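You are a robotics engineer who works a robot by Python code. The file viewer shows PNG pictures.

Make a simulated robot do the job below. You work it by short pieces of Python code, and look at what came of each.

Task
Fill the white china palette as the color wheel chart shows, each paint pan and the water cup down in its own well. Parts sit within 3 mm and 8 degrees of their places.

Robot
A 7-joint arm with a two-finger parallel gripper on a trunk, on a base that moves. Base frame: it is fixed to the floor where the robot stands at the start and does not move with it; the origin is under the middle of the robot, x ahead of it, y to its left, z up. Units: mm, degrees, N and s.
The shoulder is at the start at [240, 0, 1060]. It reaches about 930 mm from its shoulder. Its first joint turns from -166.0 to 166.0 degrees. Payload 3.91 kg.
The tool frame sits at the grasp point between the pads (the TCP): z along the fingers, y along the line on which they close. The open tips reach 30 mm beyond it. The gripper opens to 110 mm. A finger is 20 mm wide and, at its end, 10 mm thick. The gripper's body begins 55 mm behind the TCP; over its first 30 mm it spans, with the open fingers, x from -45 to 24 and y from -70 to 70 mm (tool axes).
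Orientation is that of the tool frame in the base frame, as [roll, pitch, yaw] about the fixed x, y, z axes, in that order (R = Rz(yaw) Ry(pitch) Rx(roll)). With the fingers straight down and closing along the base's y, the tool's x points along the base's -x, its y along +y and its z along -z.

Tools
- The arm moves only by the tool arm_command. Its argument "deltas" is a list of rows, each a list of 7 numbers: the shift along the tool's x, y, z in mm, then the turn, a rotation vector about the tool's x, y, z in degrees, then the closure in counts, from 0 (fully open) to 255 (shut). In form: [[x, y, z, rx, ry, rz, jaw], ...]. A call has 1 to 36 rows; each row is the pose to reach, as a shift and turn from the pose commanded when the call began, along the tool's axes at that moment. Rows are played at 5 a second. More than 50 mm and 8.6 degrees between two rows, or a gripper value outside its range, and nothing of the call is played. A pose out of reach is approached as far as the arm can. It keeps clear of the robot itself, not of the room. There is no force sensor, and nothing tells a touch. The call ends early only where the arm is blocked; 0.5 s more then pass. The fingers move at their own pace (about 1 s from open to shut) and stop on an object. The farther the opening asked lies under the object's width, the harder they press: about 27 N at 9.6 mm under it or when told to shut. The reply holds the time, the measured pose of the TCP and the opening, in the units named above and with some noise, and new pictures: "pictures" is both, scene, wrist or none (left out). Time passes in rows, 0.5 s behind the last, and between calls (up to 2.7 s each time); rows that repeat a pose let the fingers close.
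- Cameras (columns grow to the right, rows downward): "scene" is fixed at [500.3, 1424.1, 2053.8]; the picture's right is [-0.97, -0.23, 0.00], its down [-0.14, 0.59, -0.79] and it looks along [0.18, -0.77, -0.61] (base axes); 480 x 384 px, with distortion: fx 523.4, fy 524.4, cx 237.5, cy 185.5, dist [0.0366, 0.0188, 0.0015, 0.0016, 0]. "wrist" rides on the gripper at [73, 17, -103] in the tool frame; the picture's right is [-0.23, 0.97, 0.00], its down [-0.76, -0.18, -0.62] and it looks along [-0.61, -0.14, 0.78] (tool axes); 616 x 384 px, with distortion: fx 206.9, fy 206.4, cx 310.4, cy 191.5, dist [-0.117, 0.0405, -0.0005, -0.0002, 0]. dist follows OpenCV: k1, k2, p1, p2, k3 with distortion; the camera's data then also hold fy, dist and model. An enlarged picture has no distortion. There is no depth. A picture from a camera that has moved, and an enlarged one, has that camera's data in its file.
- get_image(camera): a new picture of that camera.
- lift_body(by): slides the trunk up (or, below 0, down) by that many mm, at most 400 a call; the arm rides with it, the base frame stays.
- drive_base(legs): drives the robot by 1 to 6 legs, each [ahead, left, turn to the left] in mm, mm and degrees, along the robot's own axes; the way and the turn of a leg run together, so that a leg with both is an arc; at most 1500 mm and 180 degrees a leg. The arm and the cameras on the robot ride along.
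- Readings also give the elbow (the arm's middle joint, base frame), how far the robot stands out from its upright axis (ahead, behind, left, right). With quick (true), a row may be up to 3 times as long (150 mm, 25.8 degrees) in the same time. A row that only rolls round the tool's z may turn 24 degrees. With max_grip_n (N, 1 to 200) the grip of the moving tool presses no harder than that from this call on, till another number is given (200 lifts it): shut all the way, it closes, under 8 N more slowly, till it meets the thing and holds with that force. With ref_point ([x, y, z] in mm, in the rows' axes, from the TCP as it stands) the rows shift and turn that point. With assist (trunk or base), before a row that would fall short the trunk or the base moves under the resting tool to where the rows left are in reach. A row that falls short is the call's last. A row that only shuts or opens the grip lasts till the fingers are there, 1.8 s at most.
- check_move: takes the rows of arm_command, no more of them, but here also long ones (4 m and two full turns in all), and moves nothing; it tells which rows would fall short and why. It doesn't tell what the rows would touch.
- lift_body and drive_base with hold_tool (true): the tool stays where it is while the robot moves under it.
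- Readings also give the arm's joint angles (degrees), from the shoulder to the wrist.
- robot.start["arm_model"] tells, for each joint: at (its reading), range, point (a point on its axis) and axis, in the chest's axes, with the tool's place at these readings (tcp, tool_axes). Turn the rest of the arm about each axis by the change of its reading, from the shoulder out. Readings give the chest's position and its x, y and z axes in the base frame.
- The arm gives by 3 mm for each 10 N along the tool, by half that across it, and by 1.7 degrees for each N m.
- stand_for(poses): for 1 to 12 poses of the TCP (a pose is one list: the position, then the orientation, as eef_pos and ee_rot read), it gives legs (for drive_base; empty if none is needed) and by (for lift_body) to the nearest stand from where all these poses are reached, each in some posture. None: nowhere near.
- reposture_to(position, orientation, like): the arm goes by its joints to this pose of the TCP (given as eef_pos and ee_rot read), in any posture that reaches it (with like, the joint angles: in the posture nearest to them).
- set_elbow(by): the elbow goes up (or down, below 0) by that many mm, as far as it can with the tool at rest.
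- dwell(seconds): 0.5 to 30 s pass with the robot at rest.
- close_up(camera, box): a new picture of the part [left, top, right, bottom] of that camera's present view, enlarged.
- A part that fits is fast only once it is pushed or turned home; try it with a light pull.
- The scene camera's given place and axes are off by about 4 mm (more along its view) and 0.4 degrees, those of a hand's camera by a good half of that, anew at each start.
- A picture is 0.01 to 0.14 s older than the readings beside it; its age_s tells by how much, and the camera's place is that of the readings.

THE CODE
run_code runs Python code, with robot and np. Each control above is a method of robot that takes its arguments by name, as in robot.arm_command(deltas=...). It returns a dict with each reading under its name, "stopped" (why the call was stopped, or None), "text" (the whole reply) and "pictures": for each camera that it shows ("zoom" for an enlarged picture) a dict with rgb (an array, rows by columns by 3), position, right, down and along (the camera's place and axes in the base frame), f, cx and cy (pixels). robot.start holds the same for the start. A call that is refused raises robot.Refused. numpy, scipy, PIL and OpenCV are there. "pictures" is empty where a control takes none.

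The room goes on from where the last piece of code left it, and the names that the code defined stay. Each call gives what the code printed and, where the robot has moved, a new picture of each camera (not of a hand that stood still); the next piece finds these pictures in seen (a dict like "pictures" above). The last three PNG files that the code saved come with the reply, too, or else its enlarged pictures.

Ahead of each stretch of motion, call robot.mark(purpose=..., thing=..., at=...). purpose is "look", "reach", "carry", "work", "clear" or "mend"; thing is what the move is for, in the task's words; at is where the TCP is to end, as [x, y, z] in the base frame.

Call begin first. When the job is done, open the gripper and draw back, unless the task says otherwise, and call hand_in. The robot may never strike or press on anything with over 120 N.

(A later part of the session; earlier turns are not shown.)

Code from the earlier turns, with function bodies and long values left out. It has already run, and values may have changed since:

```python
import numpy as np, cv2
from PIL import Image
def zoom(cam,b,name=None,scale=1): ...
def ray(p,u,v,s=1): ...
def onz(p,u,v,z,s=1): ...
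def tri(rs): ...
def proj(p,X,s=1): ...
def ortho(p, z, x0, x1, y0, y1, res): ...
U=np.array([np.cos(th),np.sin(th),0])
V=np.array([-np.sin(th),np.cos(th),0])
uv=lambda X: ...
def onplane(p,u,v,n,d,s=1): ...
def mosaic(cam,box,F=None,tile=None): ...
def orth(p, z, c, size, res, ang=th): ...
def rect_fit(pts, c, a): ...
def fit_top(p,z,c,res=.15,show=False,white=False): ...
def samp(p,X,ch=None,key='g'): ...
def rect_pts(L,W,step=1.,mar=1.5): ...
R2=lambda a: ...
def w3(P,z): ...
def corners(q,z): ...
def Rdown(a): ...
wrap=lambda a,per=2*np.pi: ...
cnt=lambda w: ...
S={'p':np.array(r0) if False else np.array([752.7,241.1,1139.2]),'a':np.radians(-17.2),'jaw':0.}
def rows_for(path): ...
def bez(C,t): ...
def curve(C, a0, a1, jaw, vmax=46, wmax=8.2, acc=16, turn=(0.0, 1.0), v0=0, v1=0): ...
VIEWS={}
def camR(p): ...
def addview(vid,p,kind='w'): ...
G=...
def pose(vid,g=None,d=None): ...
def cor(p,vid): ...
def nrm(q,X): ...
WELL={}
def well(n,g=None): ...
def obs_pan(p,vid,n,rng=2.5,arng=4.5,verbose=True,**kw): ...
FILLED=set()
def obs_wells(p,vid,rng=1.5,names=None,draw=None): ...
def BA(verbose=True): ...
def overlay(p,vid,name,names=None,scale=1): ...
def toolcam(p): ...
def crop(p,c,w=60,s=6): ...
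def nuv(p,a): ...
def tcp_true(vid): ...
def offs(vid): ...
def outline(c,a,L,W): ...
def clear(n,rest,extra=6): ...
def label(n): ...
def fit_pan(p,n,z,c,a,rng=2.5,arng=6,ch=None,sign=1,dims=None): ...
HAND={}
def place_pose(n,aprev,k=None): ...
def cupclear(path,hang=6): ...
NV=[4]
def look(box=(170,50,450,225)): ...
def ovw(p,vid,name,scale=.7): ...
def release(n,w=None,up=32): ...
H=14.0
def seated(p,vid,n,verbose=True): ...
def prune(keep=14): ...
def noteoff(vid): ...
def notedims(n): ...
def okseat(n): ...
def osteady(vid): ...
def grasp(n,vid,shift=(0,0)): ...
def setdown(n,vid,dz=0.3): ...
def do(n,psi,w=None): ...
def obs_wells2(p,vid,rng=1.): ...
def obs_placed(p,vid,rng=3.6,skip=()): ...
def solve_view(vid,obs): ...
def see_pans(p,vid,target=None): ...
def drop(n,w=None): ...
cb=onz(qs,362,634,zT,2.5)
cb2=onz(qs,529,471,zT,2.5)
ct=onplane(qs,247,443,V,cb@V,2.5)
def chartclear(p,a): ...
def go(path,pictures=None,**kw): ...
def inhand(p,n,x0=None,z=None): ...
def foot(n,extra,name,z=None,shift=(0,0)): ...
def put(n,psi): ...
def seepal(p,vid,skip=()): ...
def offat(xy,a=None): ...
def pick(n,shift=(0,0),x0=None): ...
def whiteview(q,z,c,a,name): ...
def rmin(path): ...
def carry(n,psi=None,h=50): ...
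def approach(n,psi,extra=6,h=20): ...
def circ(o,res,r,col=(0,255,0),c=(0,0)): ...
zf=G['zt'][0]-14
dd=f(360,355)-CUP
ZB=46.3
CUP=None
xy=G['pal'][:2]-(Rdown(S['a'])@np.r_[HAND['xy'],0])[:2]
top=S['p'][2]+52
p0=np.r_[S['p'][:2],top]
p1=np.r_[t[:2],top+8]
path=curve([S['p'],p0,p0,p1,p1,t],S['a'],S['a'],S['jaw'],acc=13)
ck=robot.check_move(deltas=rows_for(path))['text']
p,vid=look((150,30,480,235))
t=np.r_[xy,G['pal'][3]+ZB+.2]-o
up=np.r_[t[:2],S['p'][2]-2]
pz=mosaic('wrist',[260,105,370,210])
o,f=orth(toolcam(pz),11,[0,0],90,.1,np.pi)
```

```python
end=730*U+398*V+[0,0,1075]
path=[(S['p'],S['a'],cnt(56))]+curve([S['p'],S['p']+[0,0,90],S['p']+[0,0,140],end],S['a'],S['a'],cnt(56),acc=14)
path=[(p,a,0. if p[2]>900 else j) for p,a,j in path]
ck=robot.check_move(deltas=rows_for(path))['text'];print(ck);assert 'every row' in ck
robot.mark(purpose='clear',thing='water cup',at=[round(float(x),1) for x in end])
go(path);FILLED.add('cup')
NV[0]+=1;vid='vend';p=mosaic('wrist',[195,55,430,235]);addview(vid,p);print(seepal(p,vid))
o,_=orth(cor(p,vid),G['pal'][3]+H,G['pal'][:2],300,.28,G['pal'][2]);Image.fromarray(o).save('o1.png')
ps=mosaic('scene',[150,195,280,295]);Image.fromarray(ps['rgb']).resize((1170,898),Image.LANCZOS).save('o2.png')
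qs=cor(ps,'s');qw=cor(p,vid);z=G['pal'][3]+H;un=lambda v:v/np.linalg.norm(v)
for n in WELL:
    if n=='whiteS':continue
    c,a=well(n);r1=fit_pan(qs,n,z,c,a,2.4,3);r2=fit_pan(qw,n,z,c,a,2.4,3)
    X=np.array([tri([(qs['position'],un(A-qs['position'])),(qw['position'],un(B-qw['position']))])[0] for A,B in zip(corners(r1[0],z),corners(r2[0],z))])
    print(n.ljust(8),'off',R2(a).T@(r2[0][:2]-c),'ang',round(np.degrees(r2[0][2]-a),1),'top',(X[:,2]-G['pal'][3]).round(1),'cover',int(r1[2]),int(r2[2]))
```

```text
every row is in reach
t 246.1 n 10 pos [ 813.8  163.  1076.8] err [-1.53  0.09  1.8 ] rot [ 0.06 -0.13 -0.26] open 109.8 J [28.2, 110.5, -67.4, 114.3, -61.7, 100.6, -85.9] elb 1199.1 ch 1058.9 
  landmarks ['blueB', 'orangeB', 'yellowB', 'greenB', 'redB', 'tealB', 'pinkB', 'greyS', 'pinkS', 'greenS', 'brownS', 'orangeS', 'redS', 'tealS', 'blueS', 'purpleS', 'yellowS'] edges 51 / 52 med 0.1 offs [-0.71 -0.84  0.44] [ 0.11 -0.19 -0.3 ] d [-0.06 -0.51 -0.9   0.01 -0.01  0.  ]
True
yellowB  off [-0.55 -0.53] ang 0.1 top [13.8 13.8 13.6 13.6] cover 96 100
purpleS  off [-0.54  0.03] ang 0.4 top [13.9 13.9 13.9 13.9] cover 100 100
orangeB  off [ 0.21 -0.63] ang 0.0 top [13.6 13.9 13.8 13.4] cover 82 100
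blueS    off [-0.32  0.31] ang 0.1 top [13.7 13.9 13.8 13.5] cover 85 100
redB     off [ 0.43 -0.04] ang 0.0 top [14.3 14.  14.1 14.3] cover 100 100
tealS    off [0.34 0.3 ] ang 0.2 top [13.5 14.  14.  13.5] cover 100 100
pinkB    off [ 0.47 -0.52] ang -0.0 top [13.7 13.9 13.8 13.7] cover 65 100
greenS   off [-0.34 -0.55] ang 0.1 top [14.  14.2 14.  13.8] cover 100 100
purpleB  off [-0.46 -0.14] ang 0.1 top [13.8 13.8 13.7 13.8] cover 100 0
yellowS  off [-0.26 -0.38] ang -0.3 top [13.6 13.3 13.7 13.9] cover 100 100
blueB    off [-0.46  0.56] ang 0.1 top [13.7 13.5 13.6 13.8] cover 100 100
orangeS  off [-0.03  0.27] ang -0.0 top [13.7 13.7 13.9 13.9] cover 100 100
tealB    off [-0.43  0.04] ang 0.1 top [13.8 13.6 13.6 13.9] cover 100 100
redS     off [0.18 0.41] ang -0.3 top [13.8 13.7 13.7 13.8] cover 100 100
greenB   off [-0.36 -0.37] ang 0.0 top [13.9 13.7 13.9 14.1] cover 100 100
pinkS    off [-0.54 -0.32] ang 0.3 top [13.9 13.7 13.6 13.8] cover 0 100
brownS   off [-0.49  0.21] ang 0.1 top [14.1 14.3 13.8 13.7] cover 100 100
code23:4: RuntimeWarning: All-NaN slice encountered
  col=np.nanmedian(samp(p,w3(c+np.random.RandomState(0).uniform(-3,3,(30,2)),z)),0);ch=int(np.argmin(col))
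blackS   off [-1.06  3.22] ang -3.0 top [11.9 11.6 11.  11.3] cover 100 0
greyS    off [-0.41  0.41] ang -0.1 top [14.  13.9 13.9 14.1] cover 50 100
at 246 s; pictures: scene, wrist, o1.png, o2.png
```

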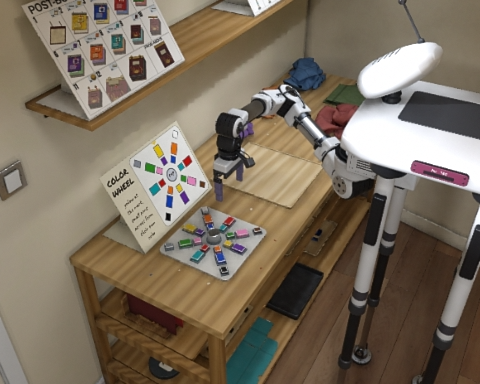

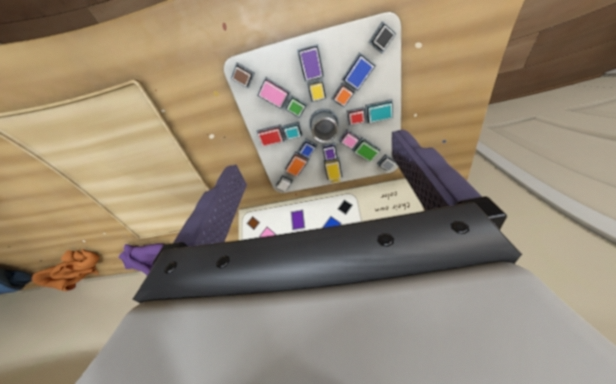

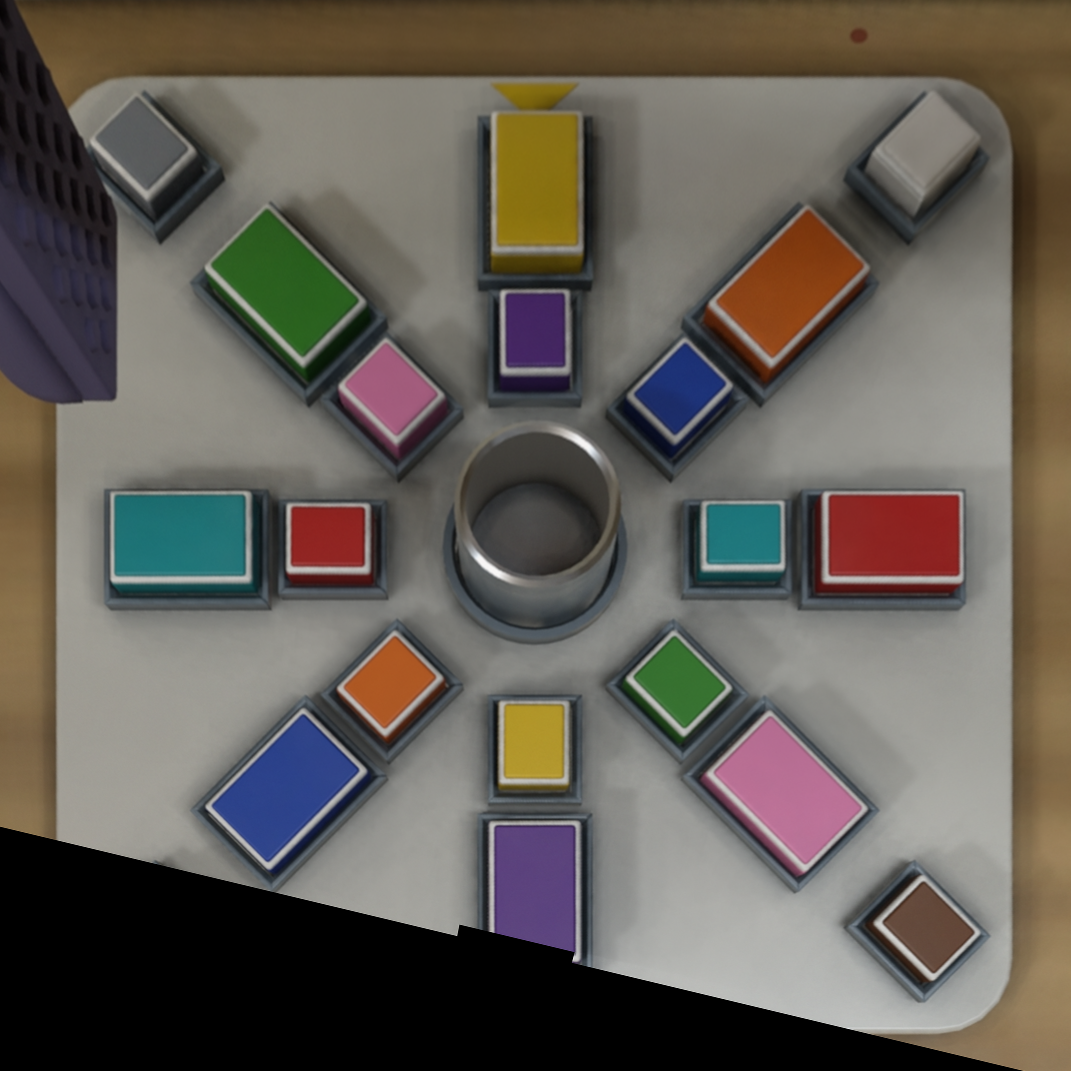

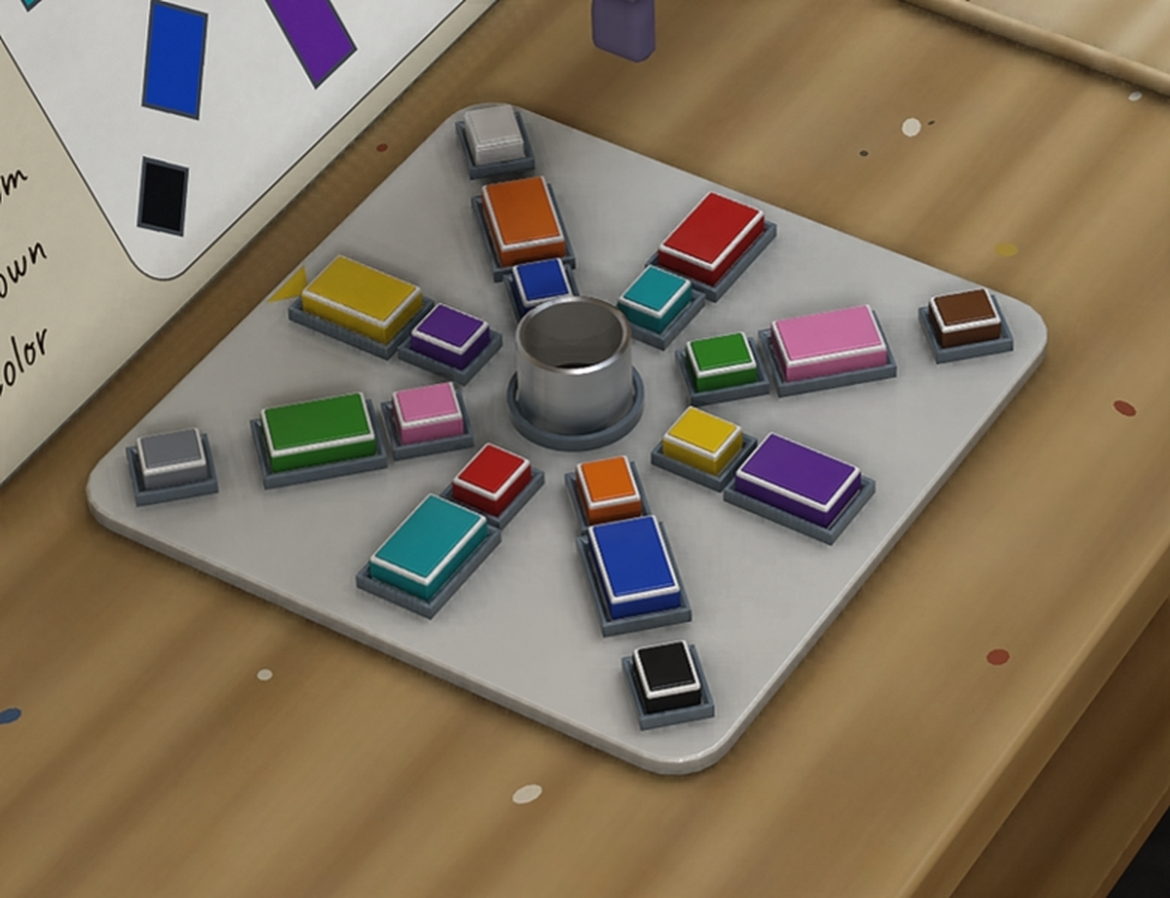

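```python
p=mosaic('wrist',[205,5,430,205]);qw=cor(p,vid)
for n in('blackS','purpleB'):
    c,a=well(n);r1=fit_pan(qs,n,z,c,a,2.4,3);r2=fit_pan(qw,n,z,c,a,2.4,3)
    X=np.array([tri([(qs['position'],un(A-qs['position'])),(qw['position'],un(B-qw['position']))])[0] for A,B in zip(corners(r1[0],z),corners(r2[0],z))])
    print(n,R2(a).T@(r2[0][:2]-c),round(np.degrees(r2[0][2]-a),1),(X[:,2]-G['pal'][3]).round(1),r1[2],r2[2])
ims=[]
for q in(qw,qs):
    o,_=orth(q,G['pal'][3]+36,G['pal'][:2],64,.128,G['pal'][2]);circ(o,.128,21.8);ims.append(o)
Image.fromarray(np.hstack(ims)).save('o1.png')
qc=cor(mosaic('scene',[120,120,225,230]),'s');e1=un(cb2-cb);e2=un(ct-cb)
uu,vv=np.meshgrid(np.linspace(110,425,600),np.linspace(315,0,600));X=cb+uu[...,None]*e1+vv[...,None]*e2
ch=np.nan_to_num(samp(qc,X)).astype(np.uint8);o,_=orth(qw,z,G['pal'][:2],300,.5,G['pal'][2]);Image.fromarray(np.hstack([ch,o])).save('o2.png')
```

```text
blackS [ 0.39 -0.22] -0.1 [13.7 13.9 14.  13.8] 100.0 100.0
purpleB [-0.47 -0.11] 0.2 [13.8 13.8 13.7 13.7] 100.0 100.0
at 246 s; pictures: o1.png, o2.png
```

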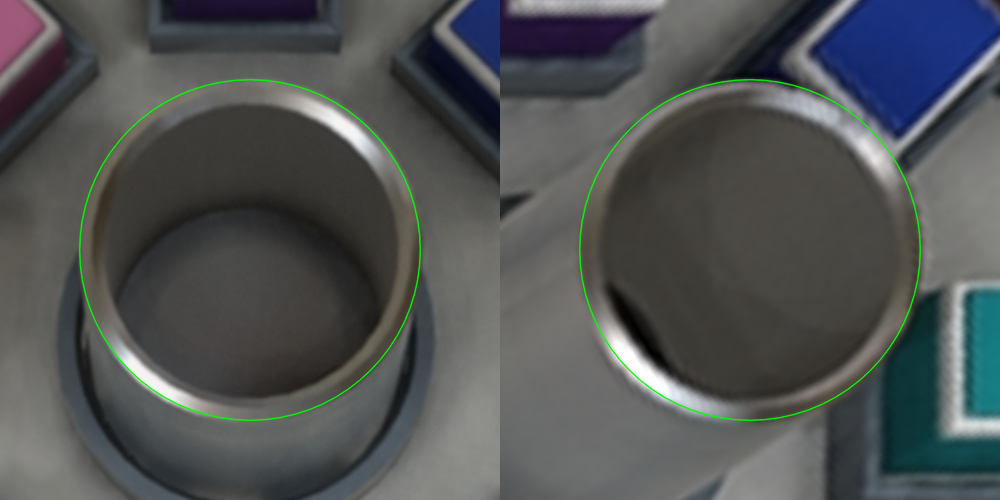

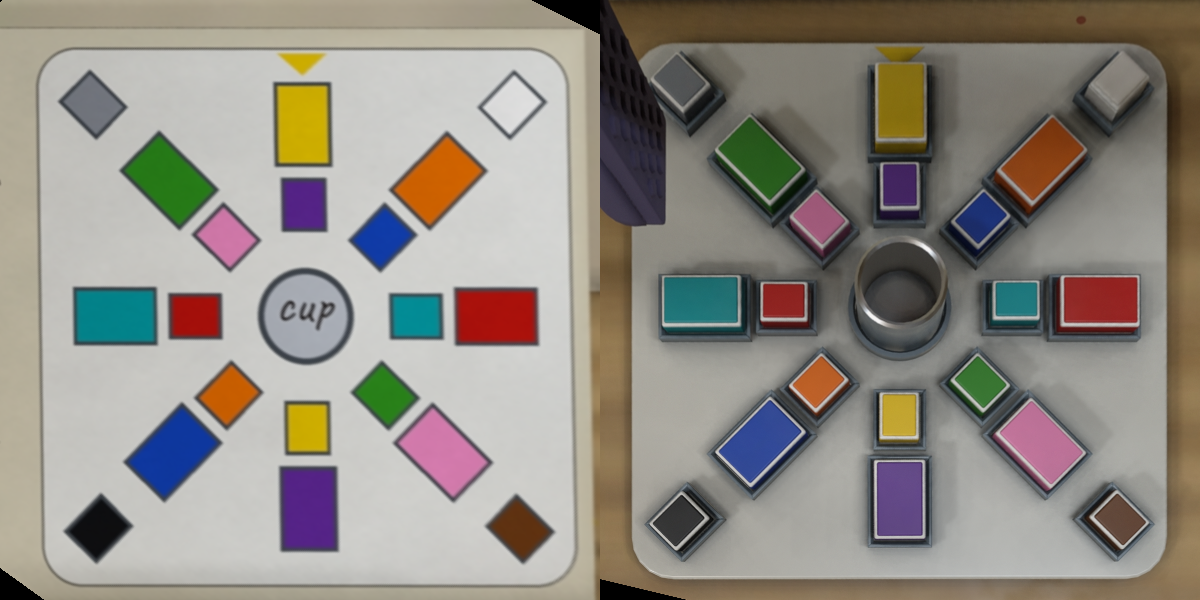

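Request:
hand_in()

```text
Handed in.
```

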